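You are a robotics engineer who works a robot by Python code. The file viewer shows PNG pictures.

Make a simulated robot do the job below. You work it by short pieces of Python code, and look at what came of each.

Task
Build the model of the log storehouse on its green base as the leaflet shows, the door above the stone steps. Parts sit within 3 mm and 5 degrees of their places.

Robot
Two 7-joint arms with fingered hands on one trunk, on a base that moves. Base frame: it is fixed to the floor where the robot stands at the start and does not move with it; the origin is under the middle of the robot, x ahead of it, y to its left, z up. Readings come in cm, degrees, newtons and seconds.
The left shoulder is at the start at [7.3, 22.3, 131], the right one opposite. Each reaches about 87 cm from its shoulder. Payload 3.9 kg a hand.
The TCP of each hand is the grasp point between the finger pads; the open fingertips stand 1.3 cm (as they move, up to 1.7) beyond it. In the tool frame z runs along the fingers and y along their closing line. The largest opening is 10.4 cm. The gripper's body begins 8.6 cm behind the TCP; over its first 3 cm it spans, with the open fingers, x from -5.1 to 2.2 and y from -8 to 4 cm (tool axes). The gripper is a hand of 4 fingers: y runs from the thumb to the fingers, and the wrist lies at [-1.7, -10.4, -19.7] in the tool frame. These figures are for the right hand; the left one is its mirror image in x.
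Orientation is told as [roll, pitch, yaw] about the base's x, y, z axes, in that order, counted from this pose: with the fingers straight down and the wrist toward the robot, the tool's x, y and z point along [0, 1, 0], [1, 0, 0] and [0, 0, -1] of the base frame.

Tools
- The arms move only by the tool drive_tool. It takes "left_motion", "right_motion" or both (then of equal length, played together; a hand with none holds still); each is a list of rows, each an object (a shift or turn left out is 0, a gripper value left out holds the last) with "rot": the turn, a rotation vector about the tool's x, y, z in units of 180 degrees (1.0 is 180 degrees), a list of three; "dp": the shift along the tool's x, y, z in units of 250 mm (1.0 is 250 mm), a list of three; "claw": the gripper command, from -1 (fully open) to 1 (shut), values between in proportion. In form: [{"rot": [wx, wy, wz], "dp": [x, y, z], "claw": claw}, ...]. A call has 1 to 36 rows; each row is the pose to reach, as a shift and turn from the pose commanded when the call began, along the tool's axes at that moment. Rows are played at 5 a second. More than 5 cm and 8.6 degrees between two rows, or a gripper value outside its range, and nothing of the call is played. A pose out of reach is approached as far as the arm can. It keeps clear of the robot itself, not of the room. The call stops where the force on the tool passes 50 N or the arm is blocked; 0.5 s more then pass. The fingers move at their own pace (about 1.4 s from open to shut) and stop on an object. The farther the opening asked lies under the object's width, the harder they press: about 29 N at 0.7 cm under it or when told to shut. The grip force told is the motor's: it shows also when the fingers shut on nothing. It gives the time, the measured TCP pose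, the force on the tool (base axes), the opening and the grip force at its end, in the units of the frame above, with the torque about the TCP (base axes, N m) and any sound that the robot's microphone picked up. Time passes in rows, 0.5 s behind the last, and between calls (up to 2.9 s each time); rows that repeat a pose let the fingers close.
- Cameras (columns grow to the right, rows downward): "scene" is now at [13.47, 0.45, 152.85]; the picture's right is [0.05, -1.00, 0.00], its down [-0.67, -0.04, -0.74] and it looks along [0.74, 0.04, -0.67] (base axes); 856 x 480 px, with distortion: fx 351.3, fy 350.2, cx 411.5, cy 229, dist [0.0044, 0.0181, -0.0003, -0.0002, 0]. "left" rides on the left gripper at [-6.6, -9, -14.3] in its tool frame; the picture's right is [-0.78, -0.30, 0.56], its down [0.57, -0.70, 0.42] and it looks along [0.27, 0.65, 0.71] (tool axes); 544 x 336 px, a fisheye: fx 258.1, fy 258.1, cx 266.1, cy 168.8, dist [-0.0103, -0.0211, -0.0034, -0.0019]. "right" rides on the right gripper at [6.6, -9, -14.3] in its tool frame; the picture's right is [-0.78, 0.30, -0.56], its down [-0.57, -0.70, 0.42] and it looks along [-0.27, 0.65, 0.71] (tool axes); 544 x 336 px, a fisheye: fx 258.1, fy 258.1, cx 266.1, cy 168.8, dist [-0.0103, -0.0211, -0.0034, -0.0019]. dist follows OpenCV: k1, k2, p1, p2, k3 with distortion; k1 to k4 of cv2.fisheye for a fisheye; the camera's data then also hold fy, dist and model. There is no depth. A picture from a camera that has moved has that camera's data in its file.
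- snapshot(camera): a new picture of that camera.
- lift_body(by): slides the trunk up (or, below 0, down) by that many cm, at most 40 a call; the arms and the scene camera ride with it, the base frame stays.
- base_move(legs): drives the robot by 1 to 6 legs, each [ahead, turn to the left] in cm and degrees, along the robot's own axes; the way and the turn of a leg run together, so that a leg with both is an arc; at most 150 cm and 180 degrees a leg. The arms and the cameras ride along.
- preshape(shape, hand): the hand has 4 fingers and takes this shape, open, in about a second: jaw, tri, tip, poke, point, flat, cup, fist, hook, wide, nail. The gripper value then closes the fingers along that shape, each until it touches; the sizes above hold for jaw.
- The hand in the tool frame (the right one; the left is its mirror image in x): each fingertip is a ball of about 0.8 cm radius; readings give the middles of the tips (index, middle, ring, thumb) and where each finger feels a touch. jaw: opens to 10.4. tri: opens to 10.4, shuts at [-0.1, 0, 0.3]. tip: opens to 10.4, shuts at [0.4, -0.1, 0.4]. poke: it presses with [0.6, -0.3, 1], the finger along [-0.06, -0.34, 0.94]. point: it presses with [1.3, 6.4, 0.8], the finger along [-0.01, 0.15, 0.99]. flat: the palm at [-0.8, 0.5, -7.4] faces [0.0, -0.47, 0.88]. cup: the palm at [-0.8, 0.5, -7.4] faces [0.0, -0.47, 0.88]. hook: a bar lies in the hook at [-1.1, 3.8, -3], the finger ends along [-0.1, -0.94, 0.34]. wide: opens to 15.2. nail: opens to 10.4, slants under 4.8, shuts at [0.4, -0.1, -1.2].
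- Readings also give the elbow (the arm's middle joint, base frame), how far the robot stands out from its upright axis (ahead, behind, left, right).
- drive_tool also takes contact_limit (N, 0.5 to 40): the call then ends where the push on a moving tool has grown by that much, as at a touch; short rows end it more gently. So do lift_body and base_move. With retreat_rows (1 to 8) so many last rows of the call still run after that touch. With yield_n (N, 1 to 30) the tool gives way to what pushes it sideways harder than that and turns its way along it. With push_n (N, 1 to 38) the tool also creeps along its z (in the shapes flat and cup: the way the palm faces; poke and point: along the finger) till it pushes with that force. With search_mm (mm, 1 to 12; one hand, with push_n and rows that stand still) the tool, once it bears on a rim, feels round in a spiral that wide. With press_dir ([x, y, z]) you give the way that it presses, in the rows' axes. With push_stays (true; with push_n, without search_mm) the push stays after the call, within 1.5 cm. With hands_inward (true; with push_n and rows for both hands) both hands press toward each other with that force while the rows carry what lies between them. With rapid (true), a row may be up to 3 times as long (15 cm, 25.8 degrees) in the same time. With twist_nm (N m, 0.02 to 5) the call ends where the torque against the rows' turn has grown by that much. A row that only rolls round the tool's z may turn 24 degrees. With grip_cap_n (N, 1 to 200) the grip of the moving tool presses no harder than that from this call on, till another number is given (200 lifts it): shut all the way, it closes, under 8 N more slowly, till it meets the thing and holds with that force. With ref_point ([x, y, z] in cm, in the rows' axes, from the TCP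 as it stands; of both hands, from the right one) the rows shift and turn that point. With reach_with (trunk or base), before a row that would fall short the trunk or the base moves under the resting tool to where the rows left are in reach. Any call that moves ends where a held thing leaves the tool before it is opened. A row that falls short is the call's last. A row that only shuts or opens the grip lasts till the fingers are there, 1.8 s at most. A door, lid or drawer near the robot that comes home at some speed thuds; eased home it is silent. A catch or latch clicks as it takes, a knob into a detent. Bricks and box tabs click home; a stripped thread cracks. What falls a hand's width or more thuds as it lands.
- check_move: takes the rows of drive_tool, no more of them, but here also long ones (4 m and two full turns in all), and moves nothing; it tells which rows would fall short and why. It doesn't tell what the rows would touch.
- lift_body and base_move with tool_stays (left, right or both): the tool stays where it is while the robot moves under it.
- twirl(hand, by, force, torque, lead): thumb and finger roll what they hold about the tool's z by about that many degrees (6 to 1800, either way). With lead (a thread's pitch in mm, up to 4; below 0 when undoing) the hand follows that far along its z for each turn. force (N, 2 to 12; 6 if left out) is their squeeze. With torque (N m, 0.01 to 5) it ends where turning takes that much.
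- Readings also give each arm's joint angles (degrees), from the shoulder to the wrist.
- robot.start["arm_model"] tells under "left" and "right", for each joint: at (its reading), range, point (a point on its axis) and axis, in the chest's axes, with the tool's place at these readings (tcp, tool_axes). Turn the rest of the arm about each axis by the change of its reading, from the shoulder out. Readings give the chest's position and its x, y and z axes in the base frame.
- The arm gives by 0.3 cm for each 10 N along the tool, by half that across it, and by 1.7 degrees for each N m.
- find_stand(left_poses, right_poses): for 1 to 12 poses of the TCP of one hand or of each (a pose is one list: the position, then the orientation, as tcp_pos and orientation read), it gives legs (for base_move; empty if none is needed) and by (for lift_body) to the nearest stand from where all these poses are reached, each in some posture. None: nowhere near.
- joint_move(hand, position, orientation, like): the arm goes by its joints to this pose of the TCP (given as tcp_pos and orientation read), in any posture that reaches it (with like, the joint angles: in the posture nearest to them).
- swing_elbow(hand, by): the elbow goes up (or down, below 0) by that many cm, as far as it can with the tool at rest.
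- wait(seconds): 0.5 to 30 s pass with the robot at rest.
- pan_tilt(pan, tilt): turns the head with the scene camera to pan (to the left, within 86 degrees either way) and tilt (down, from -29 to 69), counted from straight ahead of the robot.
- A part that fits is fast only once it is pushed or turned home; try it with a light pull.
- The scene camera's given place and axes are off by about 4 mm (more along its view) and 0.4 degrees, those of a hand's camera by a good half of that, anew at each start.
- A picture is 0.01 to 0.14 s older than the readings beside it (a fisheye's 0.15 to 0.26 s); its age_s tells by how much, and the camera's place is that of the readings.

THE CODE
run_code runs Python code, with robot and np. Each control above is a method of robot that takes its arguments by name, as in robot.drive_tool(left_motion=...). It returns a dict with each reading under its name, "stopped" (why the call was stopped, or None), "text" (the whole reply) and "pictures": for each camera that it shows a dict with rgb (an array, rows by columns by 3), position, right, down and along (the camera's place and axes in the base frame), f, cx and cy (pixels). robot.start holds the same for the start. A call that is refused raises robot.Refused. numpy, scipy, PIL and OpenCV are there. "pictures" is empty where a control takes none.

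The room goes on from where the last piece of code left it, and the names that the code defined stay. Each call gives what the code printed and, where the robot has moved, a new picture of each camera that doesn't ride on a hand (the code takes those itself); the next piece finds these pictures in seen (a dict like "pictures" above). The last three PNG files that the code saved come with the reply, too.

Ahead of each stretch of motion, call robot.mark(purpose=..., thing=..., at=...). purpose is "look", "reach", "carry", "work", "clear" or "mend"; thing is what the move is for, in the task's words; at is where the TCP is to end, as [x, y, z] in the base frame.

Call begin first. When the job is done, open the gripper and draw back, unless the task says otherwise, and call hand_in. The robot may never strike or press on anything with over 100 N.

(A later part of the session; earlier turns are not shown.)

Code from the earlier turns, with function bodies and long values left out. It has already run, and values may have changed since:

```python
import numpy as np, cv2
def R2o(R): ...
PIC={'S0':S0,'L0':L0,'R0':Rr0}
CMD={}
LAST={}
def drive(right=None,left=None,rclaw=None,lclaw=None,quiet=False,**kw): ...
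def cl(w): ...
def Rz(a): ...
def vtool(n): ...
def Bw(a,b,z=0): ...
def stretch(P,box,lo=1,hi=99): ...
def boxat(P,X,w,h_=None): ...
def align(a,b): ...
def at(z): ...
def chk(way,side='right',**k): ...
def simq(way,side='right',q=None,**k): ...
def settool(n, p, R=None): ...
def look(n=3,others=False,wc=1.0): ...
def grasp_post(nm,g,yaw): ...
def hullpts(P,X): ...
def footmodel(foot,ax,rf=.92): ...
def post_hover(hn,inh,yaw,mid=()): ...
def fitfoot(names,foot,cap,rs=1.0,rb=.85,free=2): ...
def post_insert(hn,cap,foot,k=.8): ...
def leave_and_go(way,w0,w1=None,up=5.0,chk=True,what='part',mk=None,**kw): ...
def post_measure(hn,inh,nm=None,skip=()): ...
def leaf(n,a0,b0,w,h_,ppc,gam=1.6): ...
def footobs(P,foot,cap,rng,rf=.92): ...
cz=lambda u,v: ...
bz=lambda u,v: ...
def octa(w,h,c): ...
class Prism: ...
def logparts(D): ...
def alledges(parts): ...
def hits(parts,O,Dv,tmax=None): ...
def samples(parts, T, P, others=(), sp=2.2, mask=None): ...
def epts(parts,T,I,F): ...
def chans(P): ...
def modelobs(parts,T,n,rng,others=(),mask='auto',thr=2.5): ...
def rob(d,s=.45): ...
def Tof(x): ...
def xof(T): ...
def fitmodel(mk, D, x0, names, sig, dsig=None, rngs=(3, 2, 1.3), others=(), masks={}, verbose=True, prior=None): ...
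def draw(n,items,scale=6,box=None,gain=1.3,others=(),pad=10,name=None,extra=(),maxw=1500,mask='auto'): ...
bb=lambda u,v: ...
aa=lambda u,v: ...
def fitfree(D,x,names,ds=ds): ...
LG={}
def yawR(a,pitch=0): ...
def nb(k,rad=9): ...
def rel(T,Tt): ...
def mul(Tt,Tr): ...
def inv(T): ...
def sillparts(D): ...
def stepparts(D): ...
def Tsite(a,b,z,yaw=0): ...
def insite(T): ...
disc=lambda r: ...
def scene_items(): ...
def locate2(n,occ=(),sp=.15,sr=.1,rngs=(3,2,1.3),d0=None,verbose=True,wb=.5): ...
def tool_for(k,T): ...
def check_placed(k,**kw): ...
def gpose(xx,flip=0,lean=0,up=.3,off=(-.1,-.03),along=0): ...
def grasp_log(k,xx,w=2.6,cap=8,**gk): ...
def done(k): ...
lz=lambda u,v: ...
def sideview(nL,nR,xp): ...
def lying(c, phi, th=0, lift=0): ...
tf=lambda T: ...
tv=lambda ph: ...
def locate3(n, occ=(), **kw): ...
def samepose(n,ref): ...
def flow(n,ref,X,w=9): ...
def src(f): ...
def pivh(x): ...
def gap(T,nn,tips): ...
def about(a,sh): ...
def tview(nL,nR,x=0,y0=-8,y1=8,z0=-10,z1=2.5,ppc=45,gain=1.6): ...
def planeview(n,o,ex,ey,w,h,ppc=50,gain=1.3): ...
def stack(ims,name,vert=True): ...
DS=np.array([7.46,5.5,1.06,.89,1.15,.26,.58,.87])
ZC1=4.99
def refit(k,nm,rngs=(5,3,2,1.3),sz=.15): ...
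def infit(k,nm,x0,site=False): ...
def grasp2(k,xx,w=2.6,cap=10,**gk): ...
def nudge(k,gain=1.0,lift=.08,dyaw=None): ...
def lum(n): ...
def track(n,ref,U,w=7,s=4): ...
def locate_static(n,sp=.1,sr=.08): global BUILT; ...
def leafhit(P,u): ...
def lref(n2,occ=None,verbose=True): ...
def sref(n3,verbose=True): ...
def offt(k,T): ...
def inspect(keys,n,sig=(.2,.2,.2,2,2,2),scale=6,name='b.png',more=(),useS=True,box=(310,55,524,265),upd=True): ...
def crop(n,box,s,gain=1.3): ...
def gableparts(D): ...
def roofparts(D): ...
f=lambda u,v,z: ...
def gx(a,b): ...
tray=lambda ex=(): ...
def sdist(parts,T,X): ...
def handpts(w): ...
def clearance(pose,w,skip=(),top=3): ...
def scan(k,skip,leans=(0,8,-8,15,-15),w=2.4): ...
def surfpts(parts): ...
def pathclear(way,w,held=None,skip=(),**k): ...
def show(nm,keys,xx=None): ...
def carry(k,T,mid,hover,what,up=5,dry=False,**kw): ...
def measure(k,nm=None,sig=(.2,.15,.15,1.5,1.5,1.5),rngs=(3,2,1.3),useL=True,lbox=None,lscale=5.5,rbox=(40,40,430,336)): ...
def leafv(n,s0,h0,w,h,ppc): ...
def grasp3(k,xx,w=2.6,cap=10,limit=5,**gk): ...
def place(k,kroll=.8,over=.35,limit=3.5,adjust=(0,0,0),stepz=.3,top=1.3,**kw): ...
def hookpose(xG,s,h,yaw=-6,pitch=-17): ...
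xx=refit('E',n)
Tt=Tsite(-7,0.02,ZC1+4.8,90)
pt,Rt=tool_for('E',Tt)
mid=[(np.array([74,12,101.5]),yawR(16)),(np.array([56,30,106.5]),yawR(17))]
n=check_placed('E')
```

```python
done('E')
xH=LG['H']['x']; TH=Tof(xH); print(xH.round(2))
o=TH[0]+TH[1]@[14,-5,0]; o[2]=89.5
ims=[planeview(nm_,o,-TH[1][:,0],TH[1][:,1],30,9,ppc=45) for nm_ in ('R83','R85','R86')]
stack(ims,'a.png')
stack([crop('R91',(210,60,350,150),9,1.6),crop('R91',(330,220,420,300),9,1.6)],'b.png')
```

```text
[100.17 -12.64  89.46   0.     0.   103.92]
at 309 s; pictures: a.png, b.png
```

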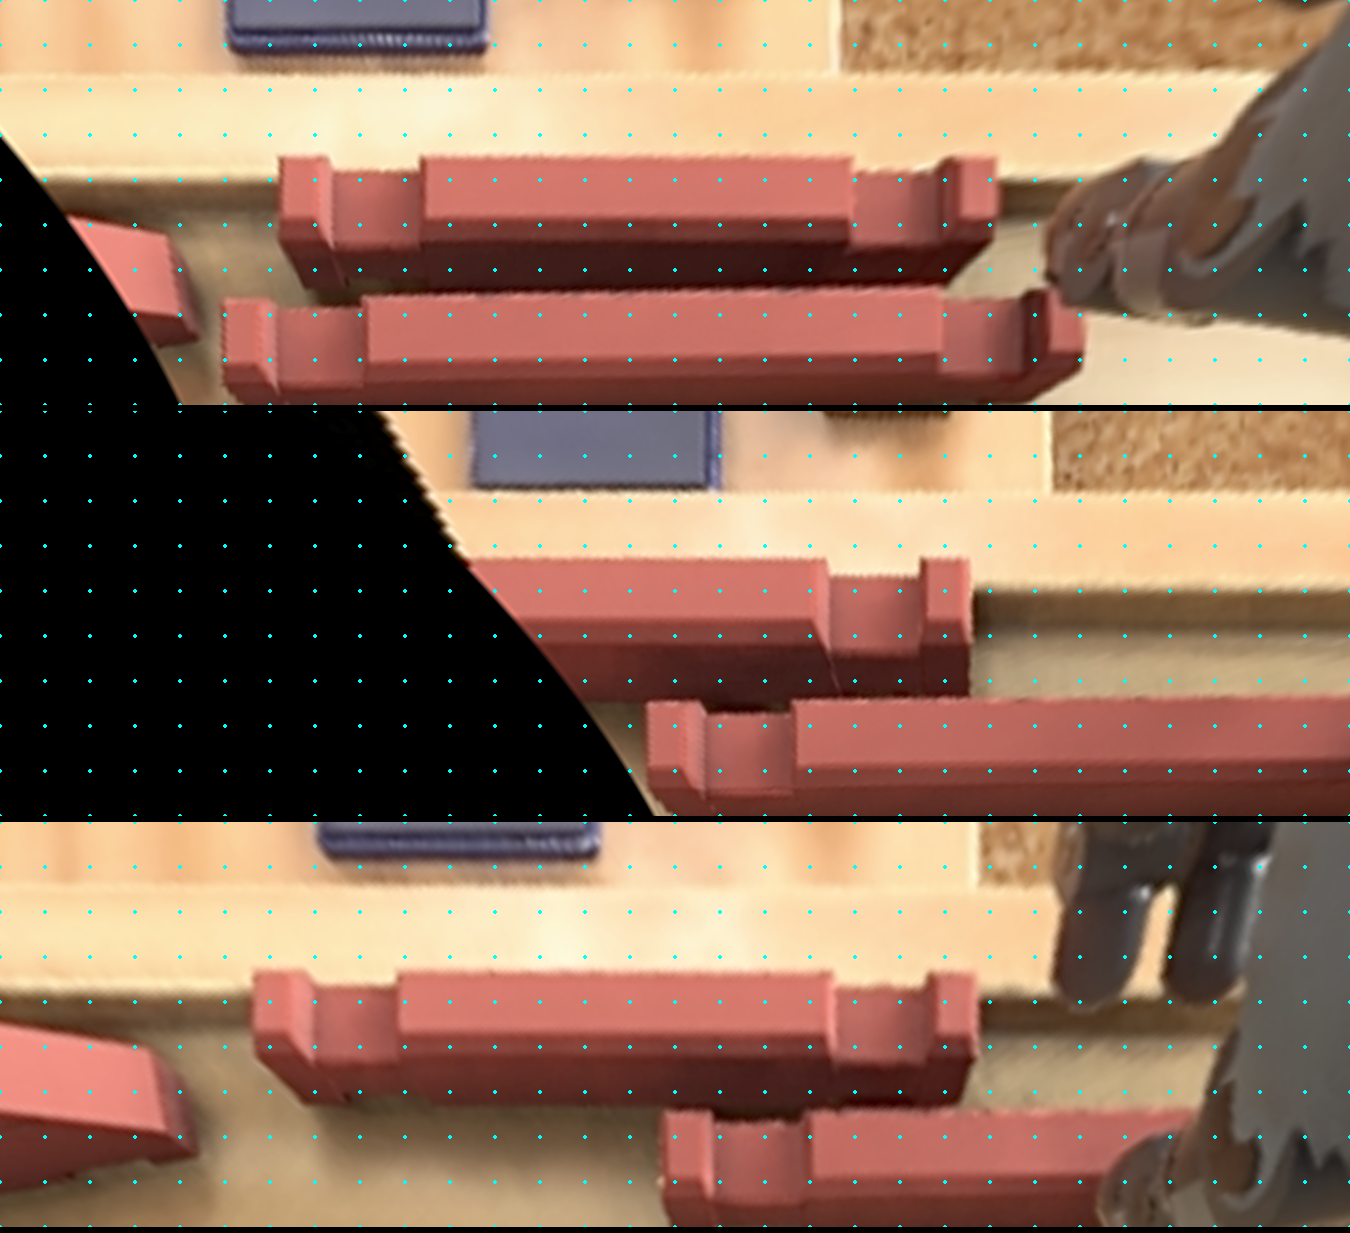

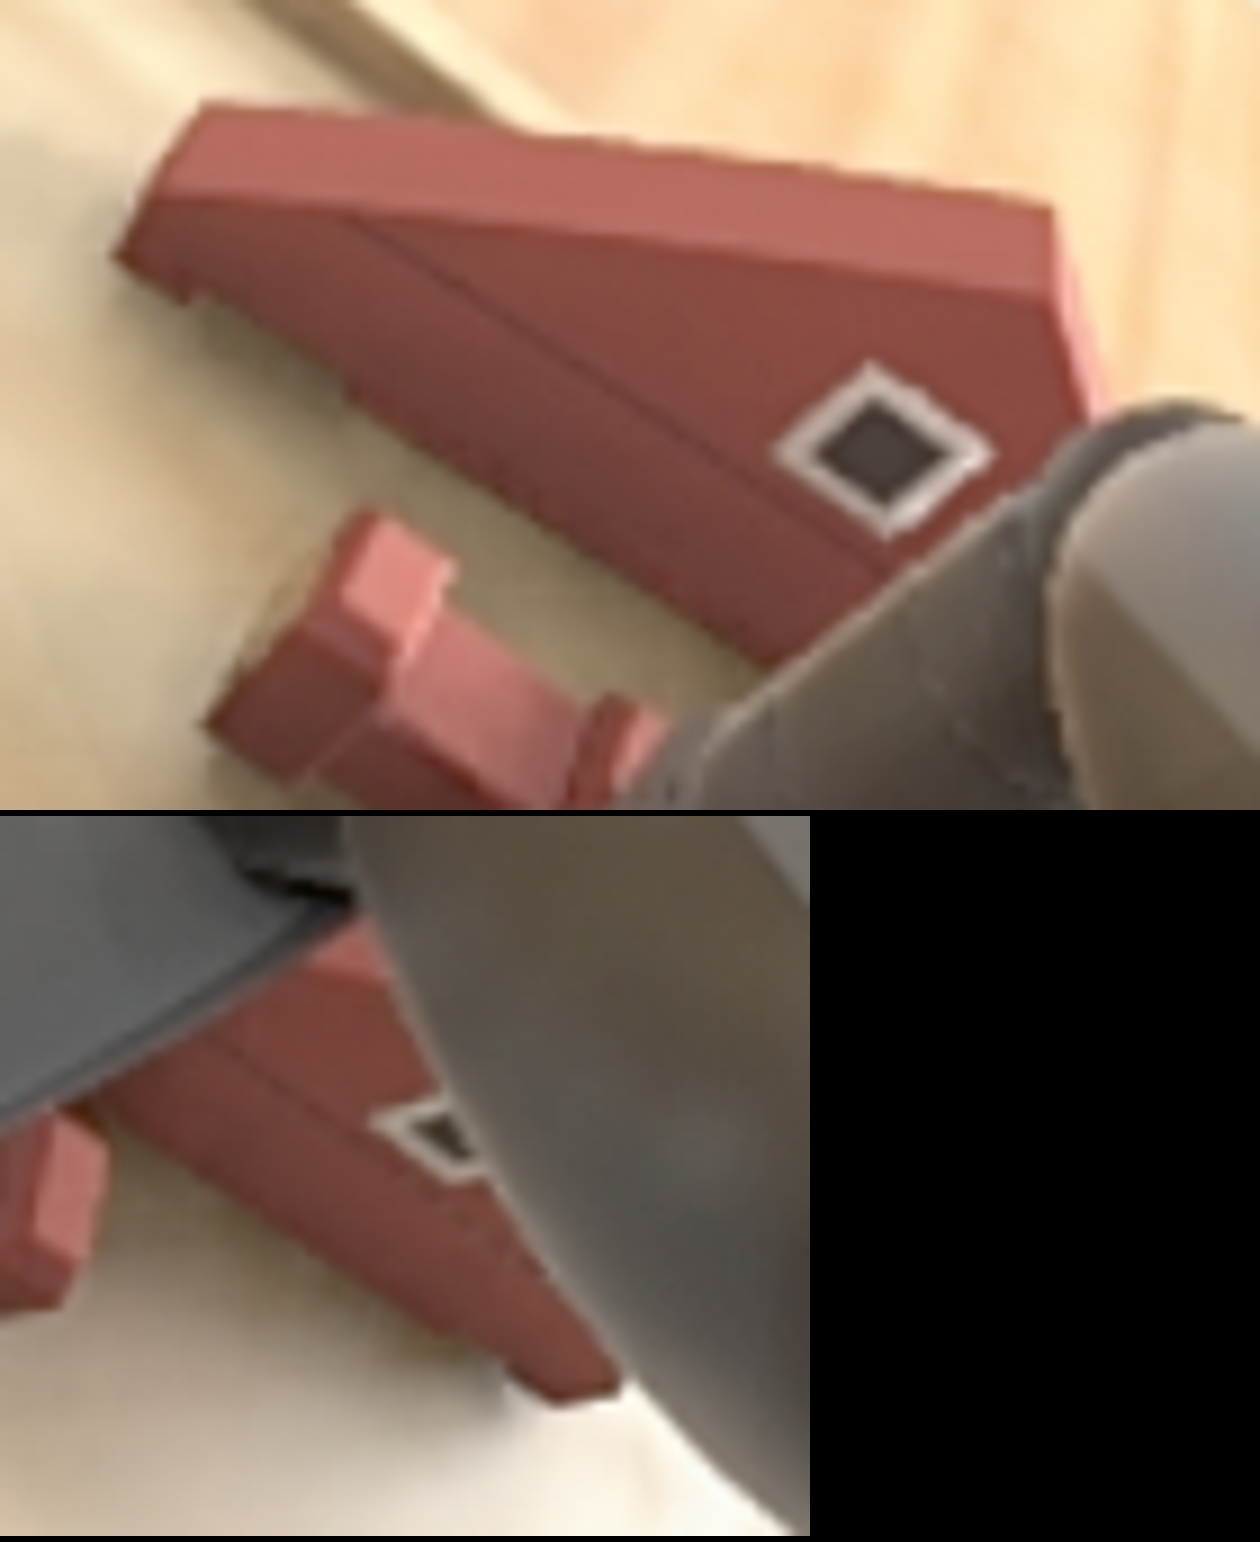

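```python
xH=LG['H']['x'].copy(); xH[2]=89.72
t,Rg=gpose(xH,flip=180,up=.6,off=(-.1,.15))
way=[(np.array([66,24,106.5]),yawR(15)),(np.array([92,-5,101.]),Rg),(t+[0,0,6],Rg),(t+[0,0,3.4],Rg)]
p,R=CMD['right']; pathclear([(p+[0,0,5],R)]+way,2.6,skip=('E',),rnd=3); print(chk([(p+[0,0,5],R)]+way+[(t-[0,0,.6],Rg)],rnd=3))
print(clearance((t,Rg),2.6,skip=('H',)))
```

```text
clear [(1.5, 'J', 'index', '0/54'), (2.5, 'H', 'middle', '53/54'), (2.9, 'B', 'middle', '0/54'), (3.0, 'G', 'index', '0/54'), (3.7, 'D', 'thumb', '0/54')]
every row is in reach
right fingertips at the last pose, as now bent (base frame): [[101.3, -11.4, 89.7], [101.8, -13.3, 89.7], [100.4, -15.6, 96.5], [98.6, -13.0, 89.7]]
[(4.07, 'F', 'thumb'), (6.04, 'g2', 'thumb'), (8.91, 'g1', 'index')]
at 309 s; pictures: scene
```

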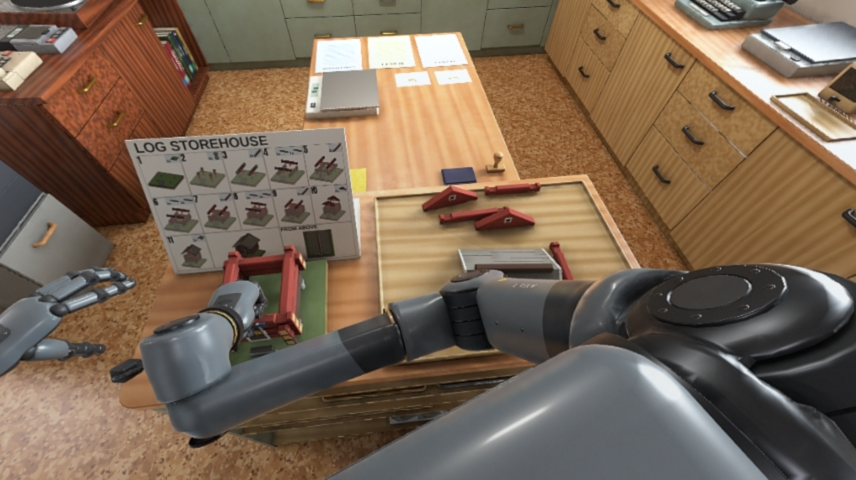

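```python
r=leave_and_go(way,2.6,2.6,what='door top log',mk=('short log',t.round(1)),rnd=3)
n=look(others=True,n=6); xx=refit('H',n); print(xx.round(2))
show(n,['H','F','g1','g2'],xx)
inspect(['B','G','E'],n)
```

```text
t 315.2 stop None | right [100.18, -12.66, 94.03] [0.2, -0.3, 14.0] F [0.8, 0.0, -0.6] T [0.02, -0.05, 0.03] w 2.57 f 0.0
   q [17.8, 60.2, -32.7, 68.3, 47.3, -34.6, 32.6] elbow [58.8, -27.13, 124.99] tips [[0.86, 2.06, 0.39], [-1.16, 2.09, 0.49], [-3.0, -0.7, -5.35], [0.0, -2.15, 0.26]] chest z 138.79
   > right joints allow a turn about the tool's z of: [90.0, -10.0]
   meas-cmd [ 0.18 -0.08 -0.04] [ 0.27 -0.24  0.08]
R94 tool [100.16 -12.56  93.88] [ 0.28 -0.39 14.03]  vs cmd [ 0.16  0.02 -0.19] [ 0.37 -0.31  0.11]
fit [ 99.94 -12.7   89.35   0.44   0.   103.79] sd [0.03 0.02 0.08 0.32 0.28 0.17]  n [256] rms 0.5
[ 99.94 -12.7   89.35   0.44   0.   103.79]
B off (a,b,z, angles) [-0.08  0.08  0.04 -0.38  0.02  0.14]
G off (a,b,z, angles) [ 0.06  0.03  0.01 -0.09 -0.31 -0.01]
E off (a,b,z, angles) [-0.01 -0.04  0.02  1.36 -0.31  0.61]
at 315 s; pictures: scene, a.png, b.png
```

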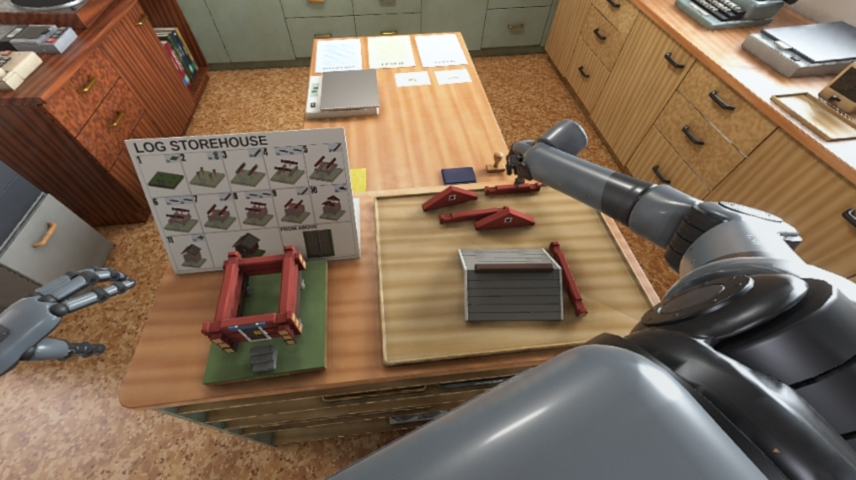

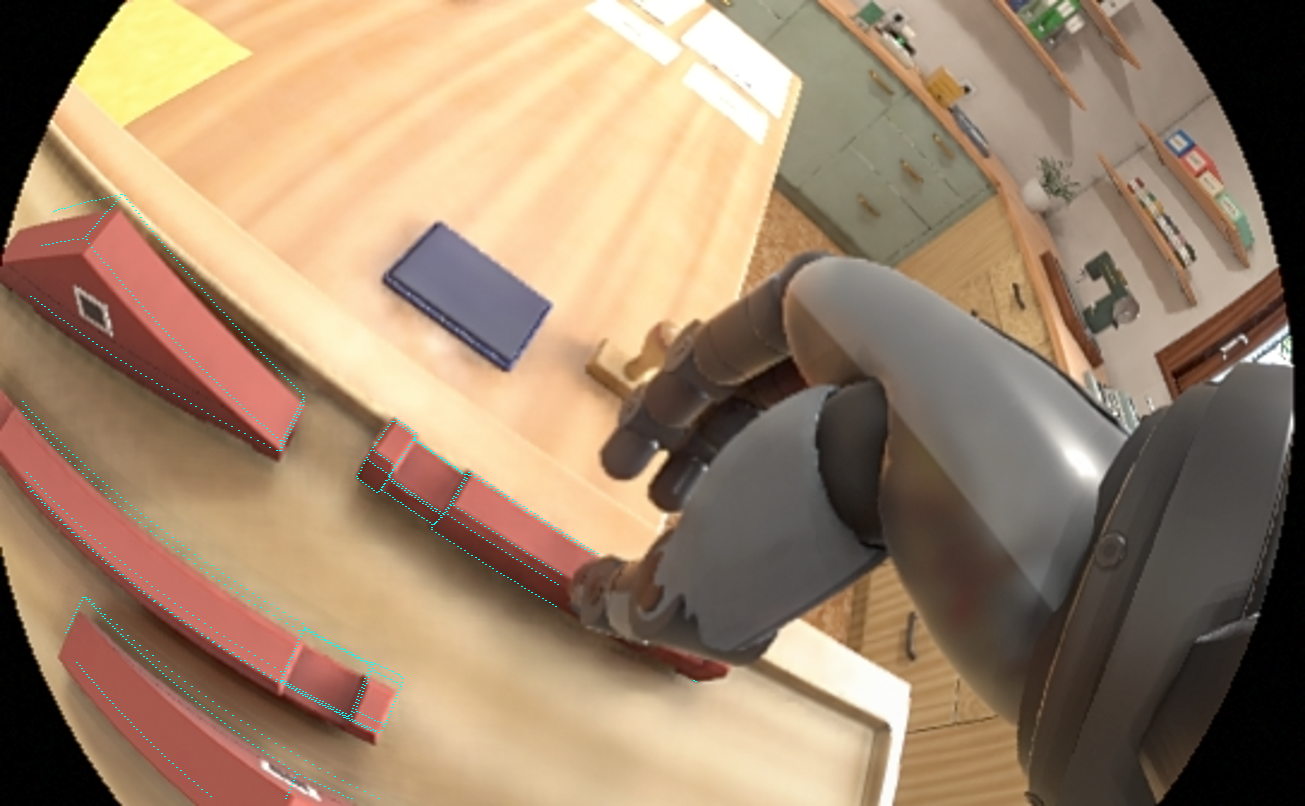

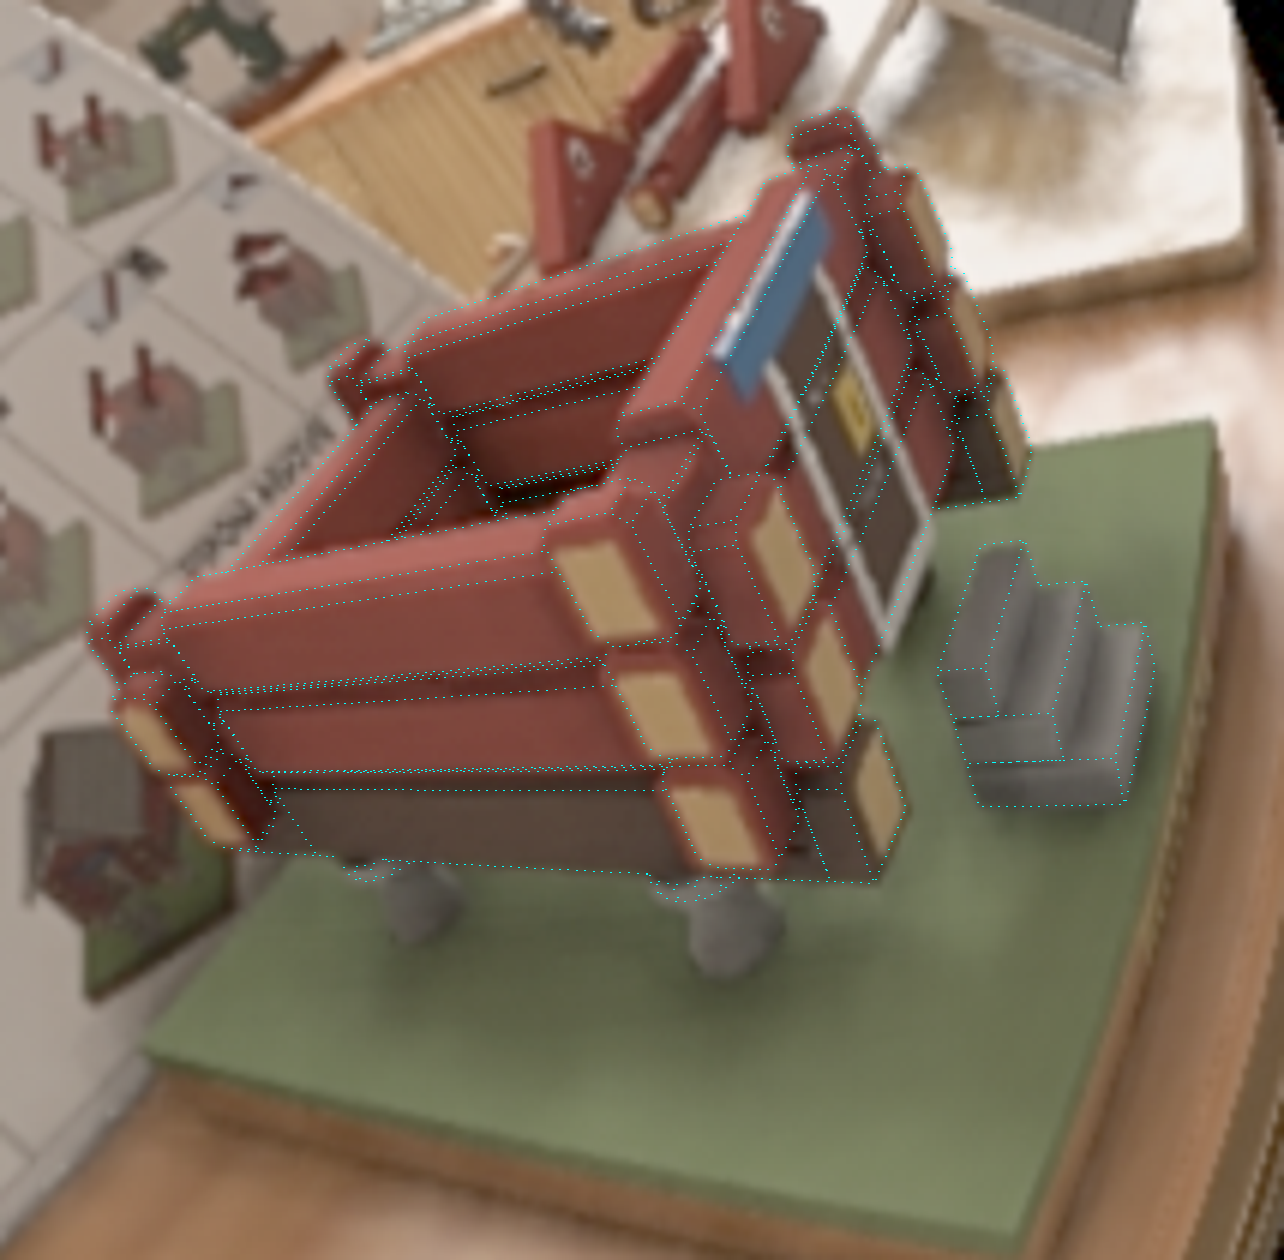

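```python
for sz in (.15,.4):
    x0=LG['H']['x'].copy(); x0[2]=89.5
    x_,_=fitmodel(logparts,DS,x0,[n],[.4,.4,sz,.5,.3,2],rngs=(5,3,2,1.3),others=nb('H'))
for k_ in ('F','g1','g2'):
    x_=refit(k_,n,rngs=(8,5,3,2,1.3),sz=.4); print(k_,(x_-LG[k_]['x']).round(2))
print(vtool(n)[0].round(2),LAST['text'][:10] if 'text' in LAST else '')
```

```text
fit [ 99.93 -12.71  89.36   0.44   0.   103.79] sd [0.03 0.02 0.08 0.32 0.28 0.17]  n [255] rms 0.5
fit [ 99.96 -12.7   89.28   0.48  -0.01 103.75] sd [0.04 0.02 0.09 0.32 0.28 0.17]  n [255] rms 0.49
fit [ 89.32  -2.89  89.61  -0.12  -0.06 107.12] sd [0.01 0.01 0.07 0.26 0.28 0.05]  n [326] rms 0.42
F [-0.24 -0.25 -0.28 -0.12 -0.06 -0.62]
fit [93.23  3.54 88.58  0.13 -0.43 24.97] sd [0.02 0.02 0.04 0.36 0.14 0.18]  n [200] rms 0.44
g1 [-0.22 -0.22 -0.19  0.17 -0.32  0.76]
fit [ 87.76 -10.51  88.79  -0.01   0.05  13.92] sd [0.02 0.03 0.1  0.35 0.14 0.16]  n [114] rms 0.34
g2 [-0.48 -0.23  0.11  0.14  0.21 -0.35]
[100.11 -12.6   94.01]
at 315 s; pictures: none, as the robot has not moved
```

```python
xx=np.array([99.94,-12.7,89.42,0,0,103.8]); LG['H']['x']=xx.copy()
t,Rg=gpose(xx,flip=180,up=.5,off=(-.1,.15))
ps=[(t+[0,0,z],Rg) for z in (2.3,1.1,.5,.2,0)]
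r=drive(right=ps+[ps[-1]],rclaw=cl(2.5),contact_limit=2)
n=look(others=False,n=5); x_=refit('H',n); print(rel(Tof(x_),vtool(n))[0].round(2))
draw(n,[(LG['H']['parts'],Tof(x_))],4.0,box=(100,70,420,336),name='a.png',gain=1.4)
```

```text
t 317.2 stop None | right [99.91, -12.62, 90.38] [-0.3, 0.1, 14.0] F [0.7, 0.0, 2.1] T [-0.02, -0.05, -0.01] w 2.53 f 0.1
   q [19.3, 55.8, -34.6, 61.8, 45.9, -31.6, 31.1] elbow [58.97, -25.61, 123.56] tips [[0.86, 2.06, 0.39], [-1.08, 2.01, 0.41], [-3.0, -0.7, -5.35], [0.0, -2.15, 0.26]] chest z 138.79
   > right_touch: [-, [-1.08, 1.58, 0.99], -, -]
   > right joints allow a turn about the tool's z of: [80.0, -10.0]
   meas-cmd [0.14 0.02 0.11] [-0.32  0.03  0.2 ]
R95 tool [ 99.94 -12.51  90.5 ] [-0.31  0.02 14.02]  vs cmd [0.17 0.13 0.23] [-0.3  -0.05  0.22]
fit [100.1  -12.68  89.6    0.84  -0.09 103.83] sd [0.02 0.01 0.04 0.3  0.24 0.18]  n [255] rms 0.49
[-0.13  0.2   0.78]
at 317 s; pictures: scene, a.png
```

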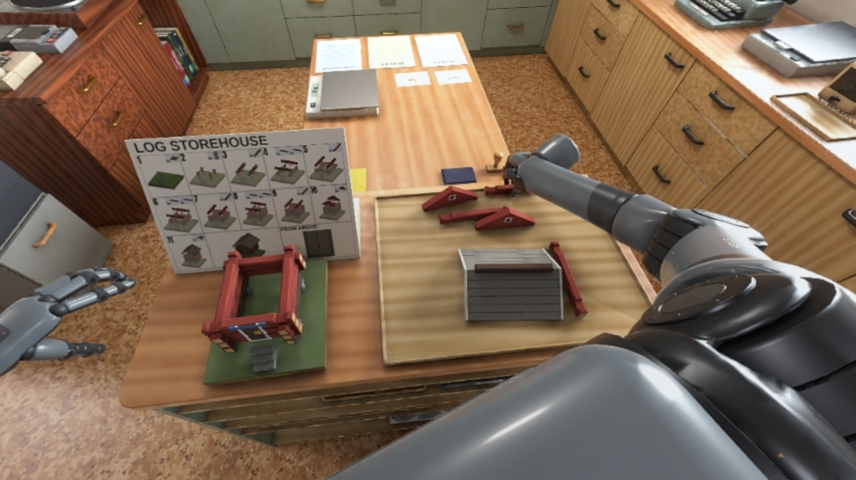

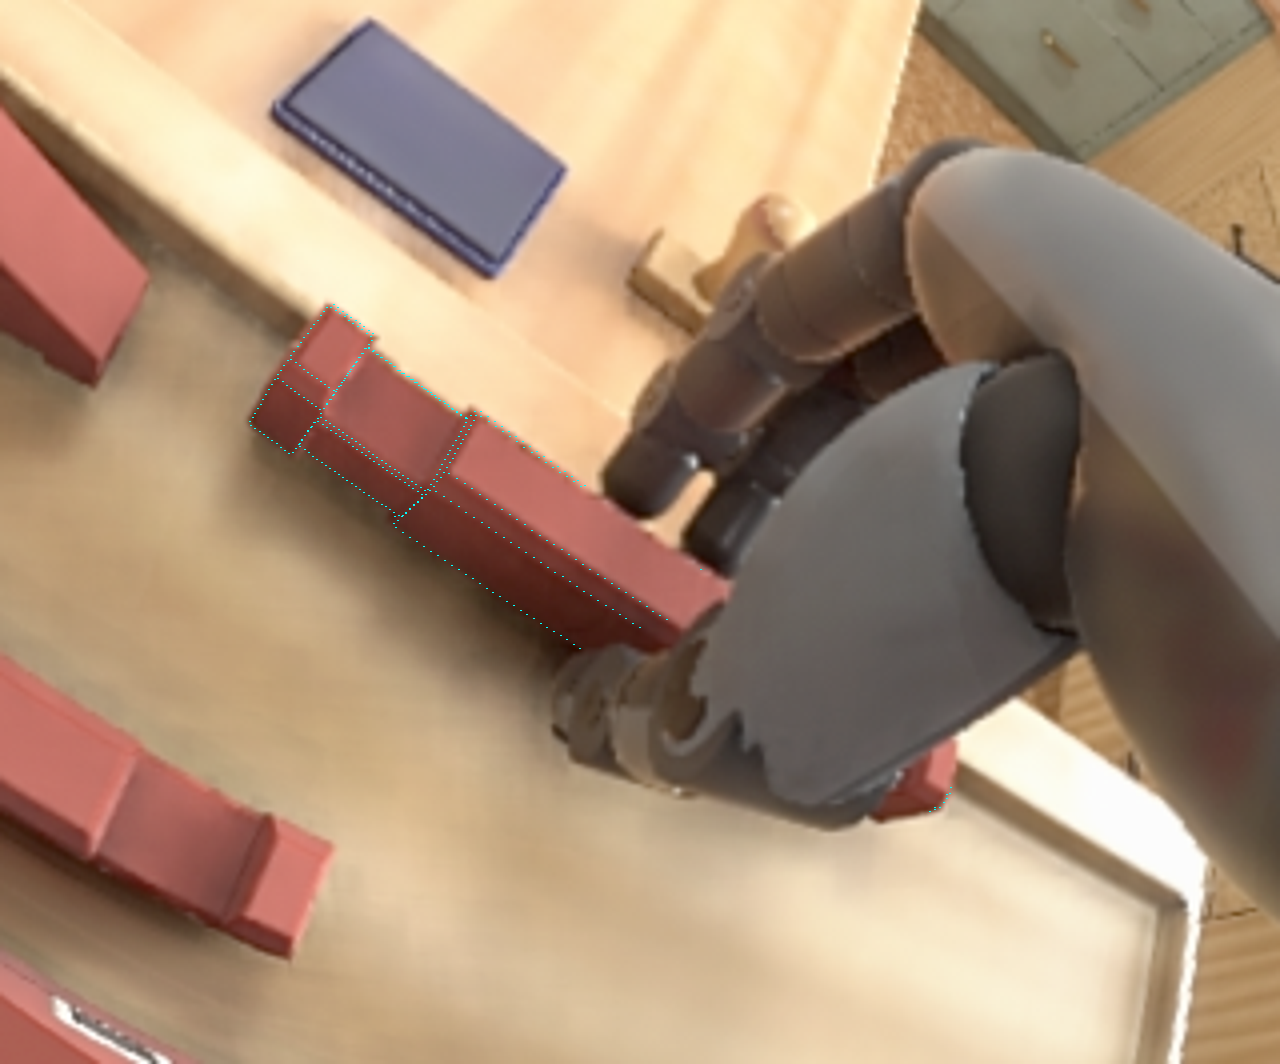

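```python
p,R=CMD['right']
r=drive(right=[(p+[0,0,.05],R)]*3,rclaw=[1,1,1],grip_cap_n=10)
n=look(others=False,n=5); infit('H',n,x_)
```

```text
t 318.7 stop None | right [100.03, -12.54, 90.51] [-0.2, -0.2, 14.1] F [2.9, 0.7, 5.1] T [0.06, -0.1, -0.06] w 1.3 f 9.8
   q [19.3, 55.8, -34.5, 61.9, 45.7, -31.4, 31.2] elbow [58.97, -25.61, 123.56] tips [[0.77, 1.51, 0.5], [-1.05, 1.73, 0.49], [-2.99, -0.68, -6.01], [0.02, -1.35, 0.32]] chest z 138.79
   > left_mean force: [0.07, -0.33, 0.14]
   > right_mean force: [3.75, 0.54, 3.82]
   > right_touch: [[0.8, 1.24, 0.57], [-0.96, 1.39, 1.23], -, [0.01, -0.85, 0.26]]
   > right joints allow a turn about the tool's z of: [80.0, -10.0]
   meas-cmd [0.16 0.06 0.09] [ 0.16 -0.19  0.08]
R96 tool [100.04 -12.63  90.65] [-0.4  -0.2  13.98]  vs cmd [ 0.17 -0.03  0.23] [-0.03 -0.24 -0.04]
spread [0.23 0.1  0.41 6.17 0.42 0.71]
fit [100.35 -12.59  89.5    6.52  -0.04 104.03] sd [0.04 0.02 0.06 0.35 0.43 0.29]  n [242] rms 0.39
in hand [-0.09  0.36  1.01] [-173.3    0.4   -0.1]
at 319 s; pictures: scene, a.png
```

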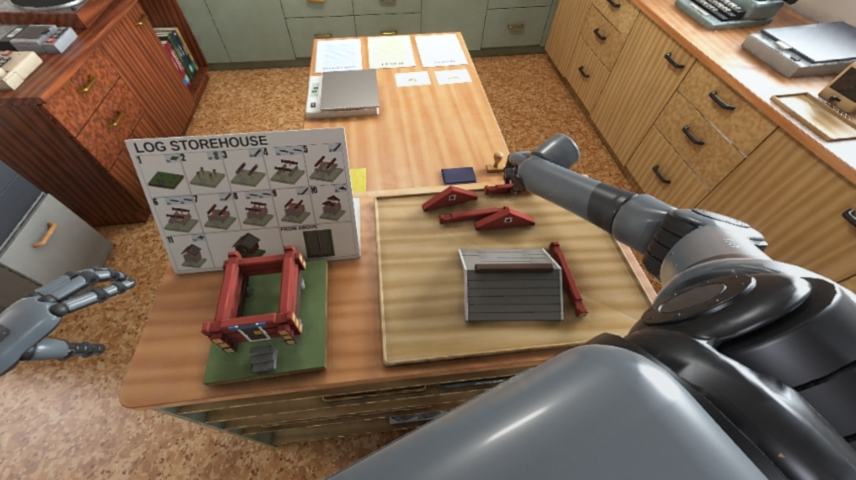

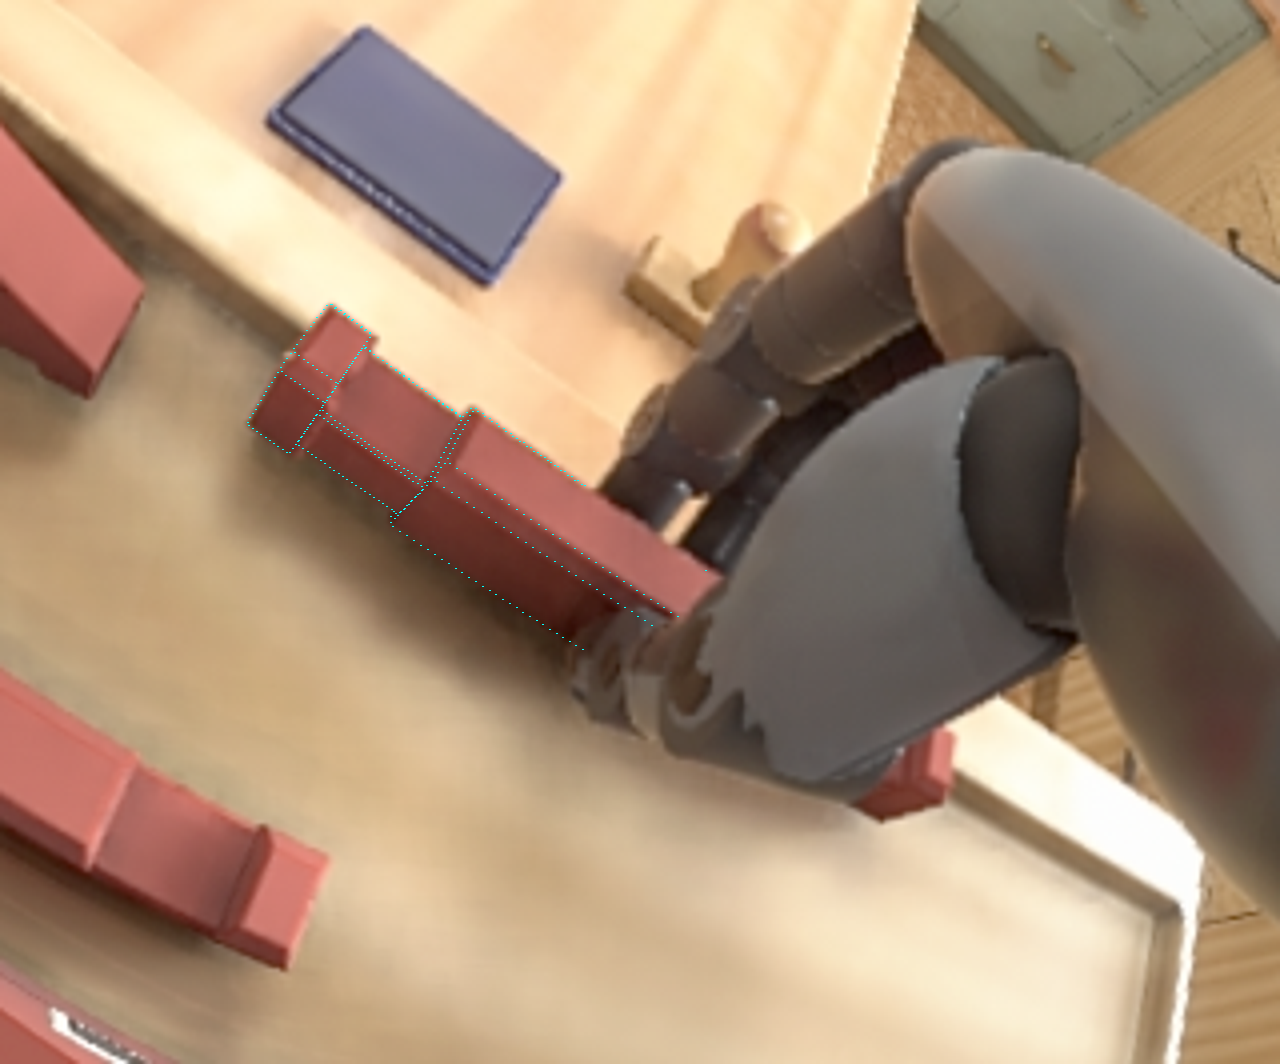

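```python
p,R=vtool(n); CMD['right']=(CMD['right'][0],CMD['right'][1]); p,R=CMD['right']
ey=Tof(xx)[1][:,1]
robot.mark(purpose='work',thing='short log',at=(p+ey*2.3).round(1).tolist())
ps=[(p+ey*.15+[0,0,.15],R),(p+ey*.8+[0,0,.18],R),(p+ey*1.7+[0,0,.12],R),(p+ey*2.3+[0,0,.05],R),(p+ey*2.3+[0,0,.05],R),(p+ey*2.3+[0,0,.05],R)]
r=drive(right=ps,rclaw=[1,1,1,1,1,cl(2.5)],contact_limit=8)
n=look(others=False,n=5)
LG['H']['x']=xx+np.r_[ey*2.2,0,0,0]+[.1,0,.15,0,0,0]
x_=refit('H',n,rngs=(7,5,3,2,1.3),sz=.25); print(rel(Tof(x_),vtool(n))[0].round(2))
draw(n,[(LG['H']['parts'],Tof(x_))],4.0,box=(100,70,420,336),name='a.png',gain=1.4)
```

```text
t 321.5 stop None | right [97.69, -13.1, 90.33] [-0.2, 0.2, 14.0] F [-0.5, 0.0, -0.3] T [0.0, -0.03, 0.02] w 2.44 f 0.1
   q [13.2, 58.1, -32.1, 69.3, 41.7, -32.2, 36.1] elbow [56.94, -27.89, 123.36] tips [[0.98, 2.17, 0.39], [-1.09, 2.19, 0.42], [-2.97, -0.5, -6.37], [0.0, -1.97, 0.35]] chest z 138.79
   > left_mean force: [-0.12, 0.06, 0.08]
   > right_mean force: [1.02, 0.15, 1.96]
   > right joints allow a turn about the tool's z of: [90.0, -10.0]
   meas-cmd [-0.05  0.03 -0.23] [0.09 0.43 0.02]
R97 tool [ 97.58 -13.13  90.37] [-0.28  0.27 14.09]  vs cmd [-0.16  0.01 -0.19] [0.   0.48 0.11]
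fit [ 97.96 -13.16  89.77   0.88  -0.01 104.03] sd [0.02 0.01 0.04 0.3  0.23 0.18]  n [255] rms 0.45
[-0.11  0.27  0.66]
at 321 s; pictures: scene, a.png
```

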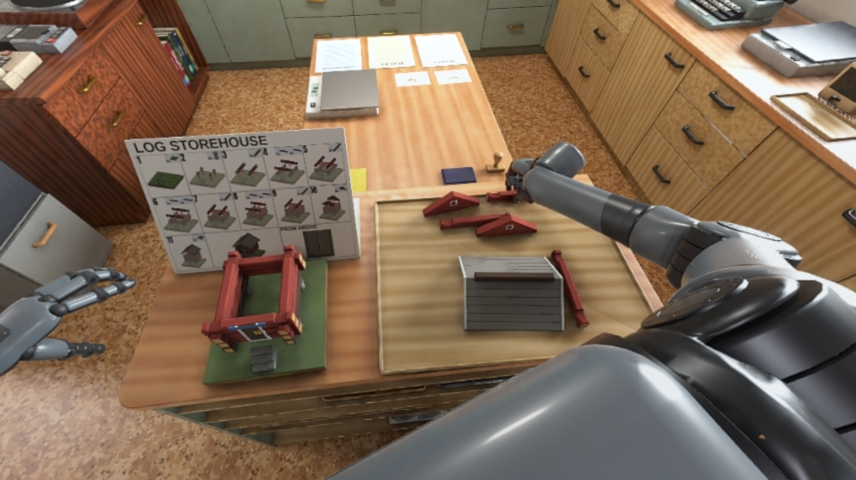

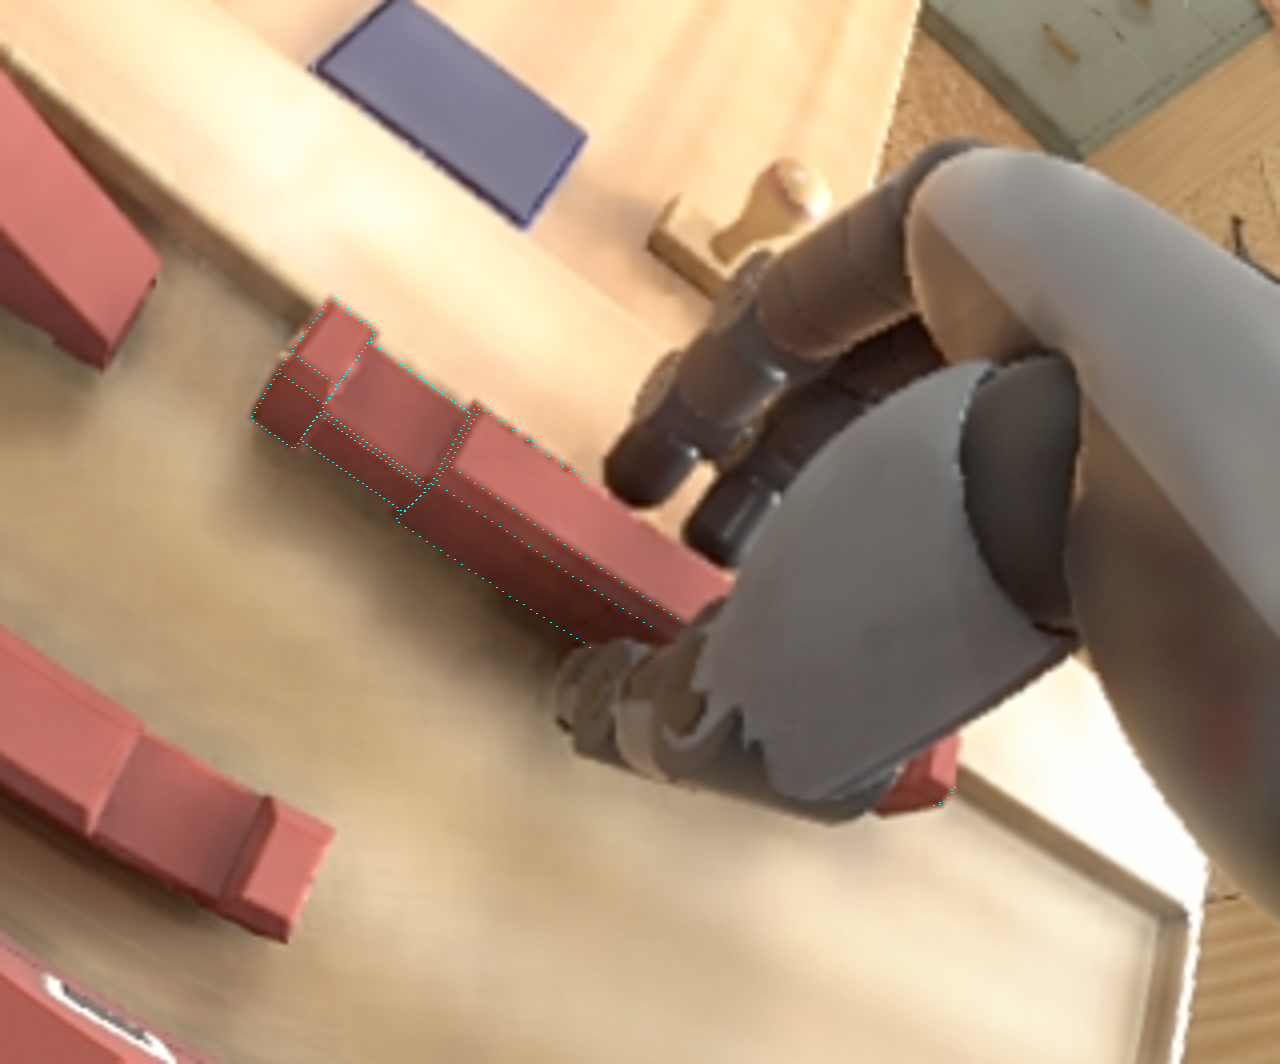

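```python
nS=look(others=True,n=5); sref('S'+nS[1:],verbose=False)
Sn='S'+nS[1:]
o=np.array([110,22,89.5])
names=[k for k in PIC if k.startswith('S')]; print(names[:6],names[-4:])
ims=[planeview(nm_,o,np.array([0,-1.,0]),np.array([-1.,0,0]),66,62,ppc=11) for nm_ in ('S94',Sn)]
stack(ims,'a.png',vert=False)
for k_ in ('F','g1','g2','roof','K'):
    G=LG[k_]; xa,_=fitmodel(G.get('mk',logparts),G['D'],G['x'],['S94'],[.5,.5,.01,.01,.01,2],rngs=(3,2,1.3),verbose=False)
    x0=xa.copy(); x0[:3]+=ey*2.2
    xb,_=fitmodel(G.get('mk',logparts),G['D'],x0,[Sn],[1,1,.01,.01,.01,3],rngs=(5,3,2,1.3),verbose=False)
    print(k_,xa[[0,1,5]].round(2),(xb-xa)[[0,1,5]].round(2)); G['shift']=xb-xa
```

```text
R98 tool [ 97.58 -13.13  90.37] [-0.28  0.27 14.09]  vs cmd [-0.1  -0.01 -0.06] [ 0. -0. -0.]
['S0', 'S1', 'S2', 'S3', 'S6', 'S7'] ['S92', 'S93', 'S94', 'S98']
F [ 89.42  -2.75 106.65] [-1.97 -0.32 -1.32]
g1 [93.49  3.79 24.5 ] [-1.84 -0.49 -1.37]
g2 [ 88.12 -10.33  13.75] [-2.14 -0.34 -0.97]
roof [ 71.17 -10.95  98.64] [-2.08  0.03 -1.13]
K [ 74.3  -23.63  13.01] [-2.33 -0.07 -1.06]
at 321 s; pictures: a.png
```

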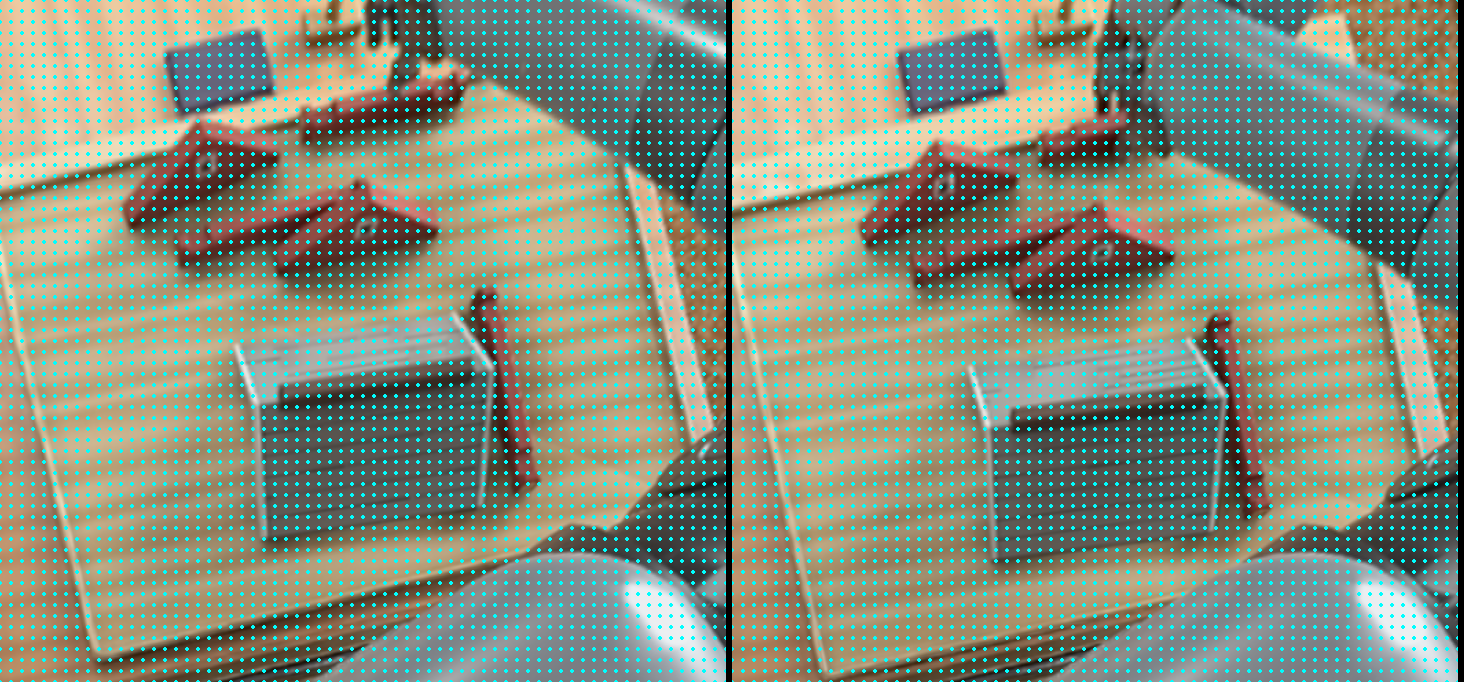

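```python
c0=np.array([84,-8,0.]); 
for k_ in ('F','g1','g2','roof','K'):
    x=LG[k_]['x'].copy(); x[:3]=c0+Rz(-1.15)@(x[:3]-c0)+[-2.08,-.24,0]; x[5]-=1.15; LG[k_]['x']=x; print(k_,x.round(2))
x_[3:5]=0; LG['H']['x']=x_.copy()
CMD['right']=vtool(nS)
t,Rg=gpose(x_,flip=180,up=.85,off=(-.1,.15)); print(t,CMD['right'][0])
robot.mark(purpose='mend',thing='short log',at=t.round(1).tolist())
r=drive(right=[(t,Rg)]*2)
n=look(others=False,n=5)
x2=refit('H',n,sz=.25); print(rel(Tof(x2),vtool(n))[0].round(2))
```

```text
F [ 87.59  -2.99  89.89   0.     0.   106.59]
g1 [91.61  3.32 88.77 -0.04 -0.11 23.06]
g2 [ 86.12 -10.6   88.68  -0.15  -0.16  13.12]
roof [ 69.   -10.6   88.77   0.     0.    97.23]
K [ 71.97 -23.79  89.89   0.     0.    11.45]
[ 97.79509936 -13.10383388  90.96738607] [ 97.65635699 -13.11397204  90.37594176]
t 322.4 stop None | right [97.76, -13.15, 90.97] [0.3, 0.3, 13.5] F [-0.6, -0.5, 0.0] T [-0.03, -0.01, -0.01] w 2.44 f 0.1
   q [13.0, 58.7, -31.6, 70.2, 42.2, -32.8, 36.5] elbow [57.31, -28.19, 123.56] tips [[0.95, 2.07, 0.46], [-1.12, 2.12, 0.43], [-3.03, -0.76, -5.58], [0.06, -2.07, 0.27]] chest z 138.79
   > right joints allow a turn about the tool's z of: [90.0, -10.0]
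   meas-cmd [-0.04 -0.05  0.  ] [ 0.22  0.36 -0.53]
R99 tool [ 97.85 -13.1   91.  ] [ 0.13  0.21 13.44]  vs cmd [0.05 0.   0.03] [ 0.07  0.24 -0.58]
fit [ 97.99 -13.31  89.61   0.92   0.02 103.9 ] sd [0.04 0.01 0.07 0.31 0.29 0.21]  n [241] rms 0.44
[-0.24  0.15  1.36]
at 322 s; pictures: scene
```

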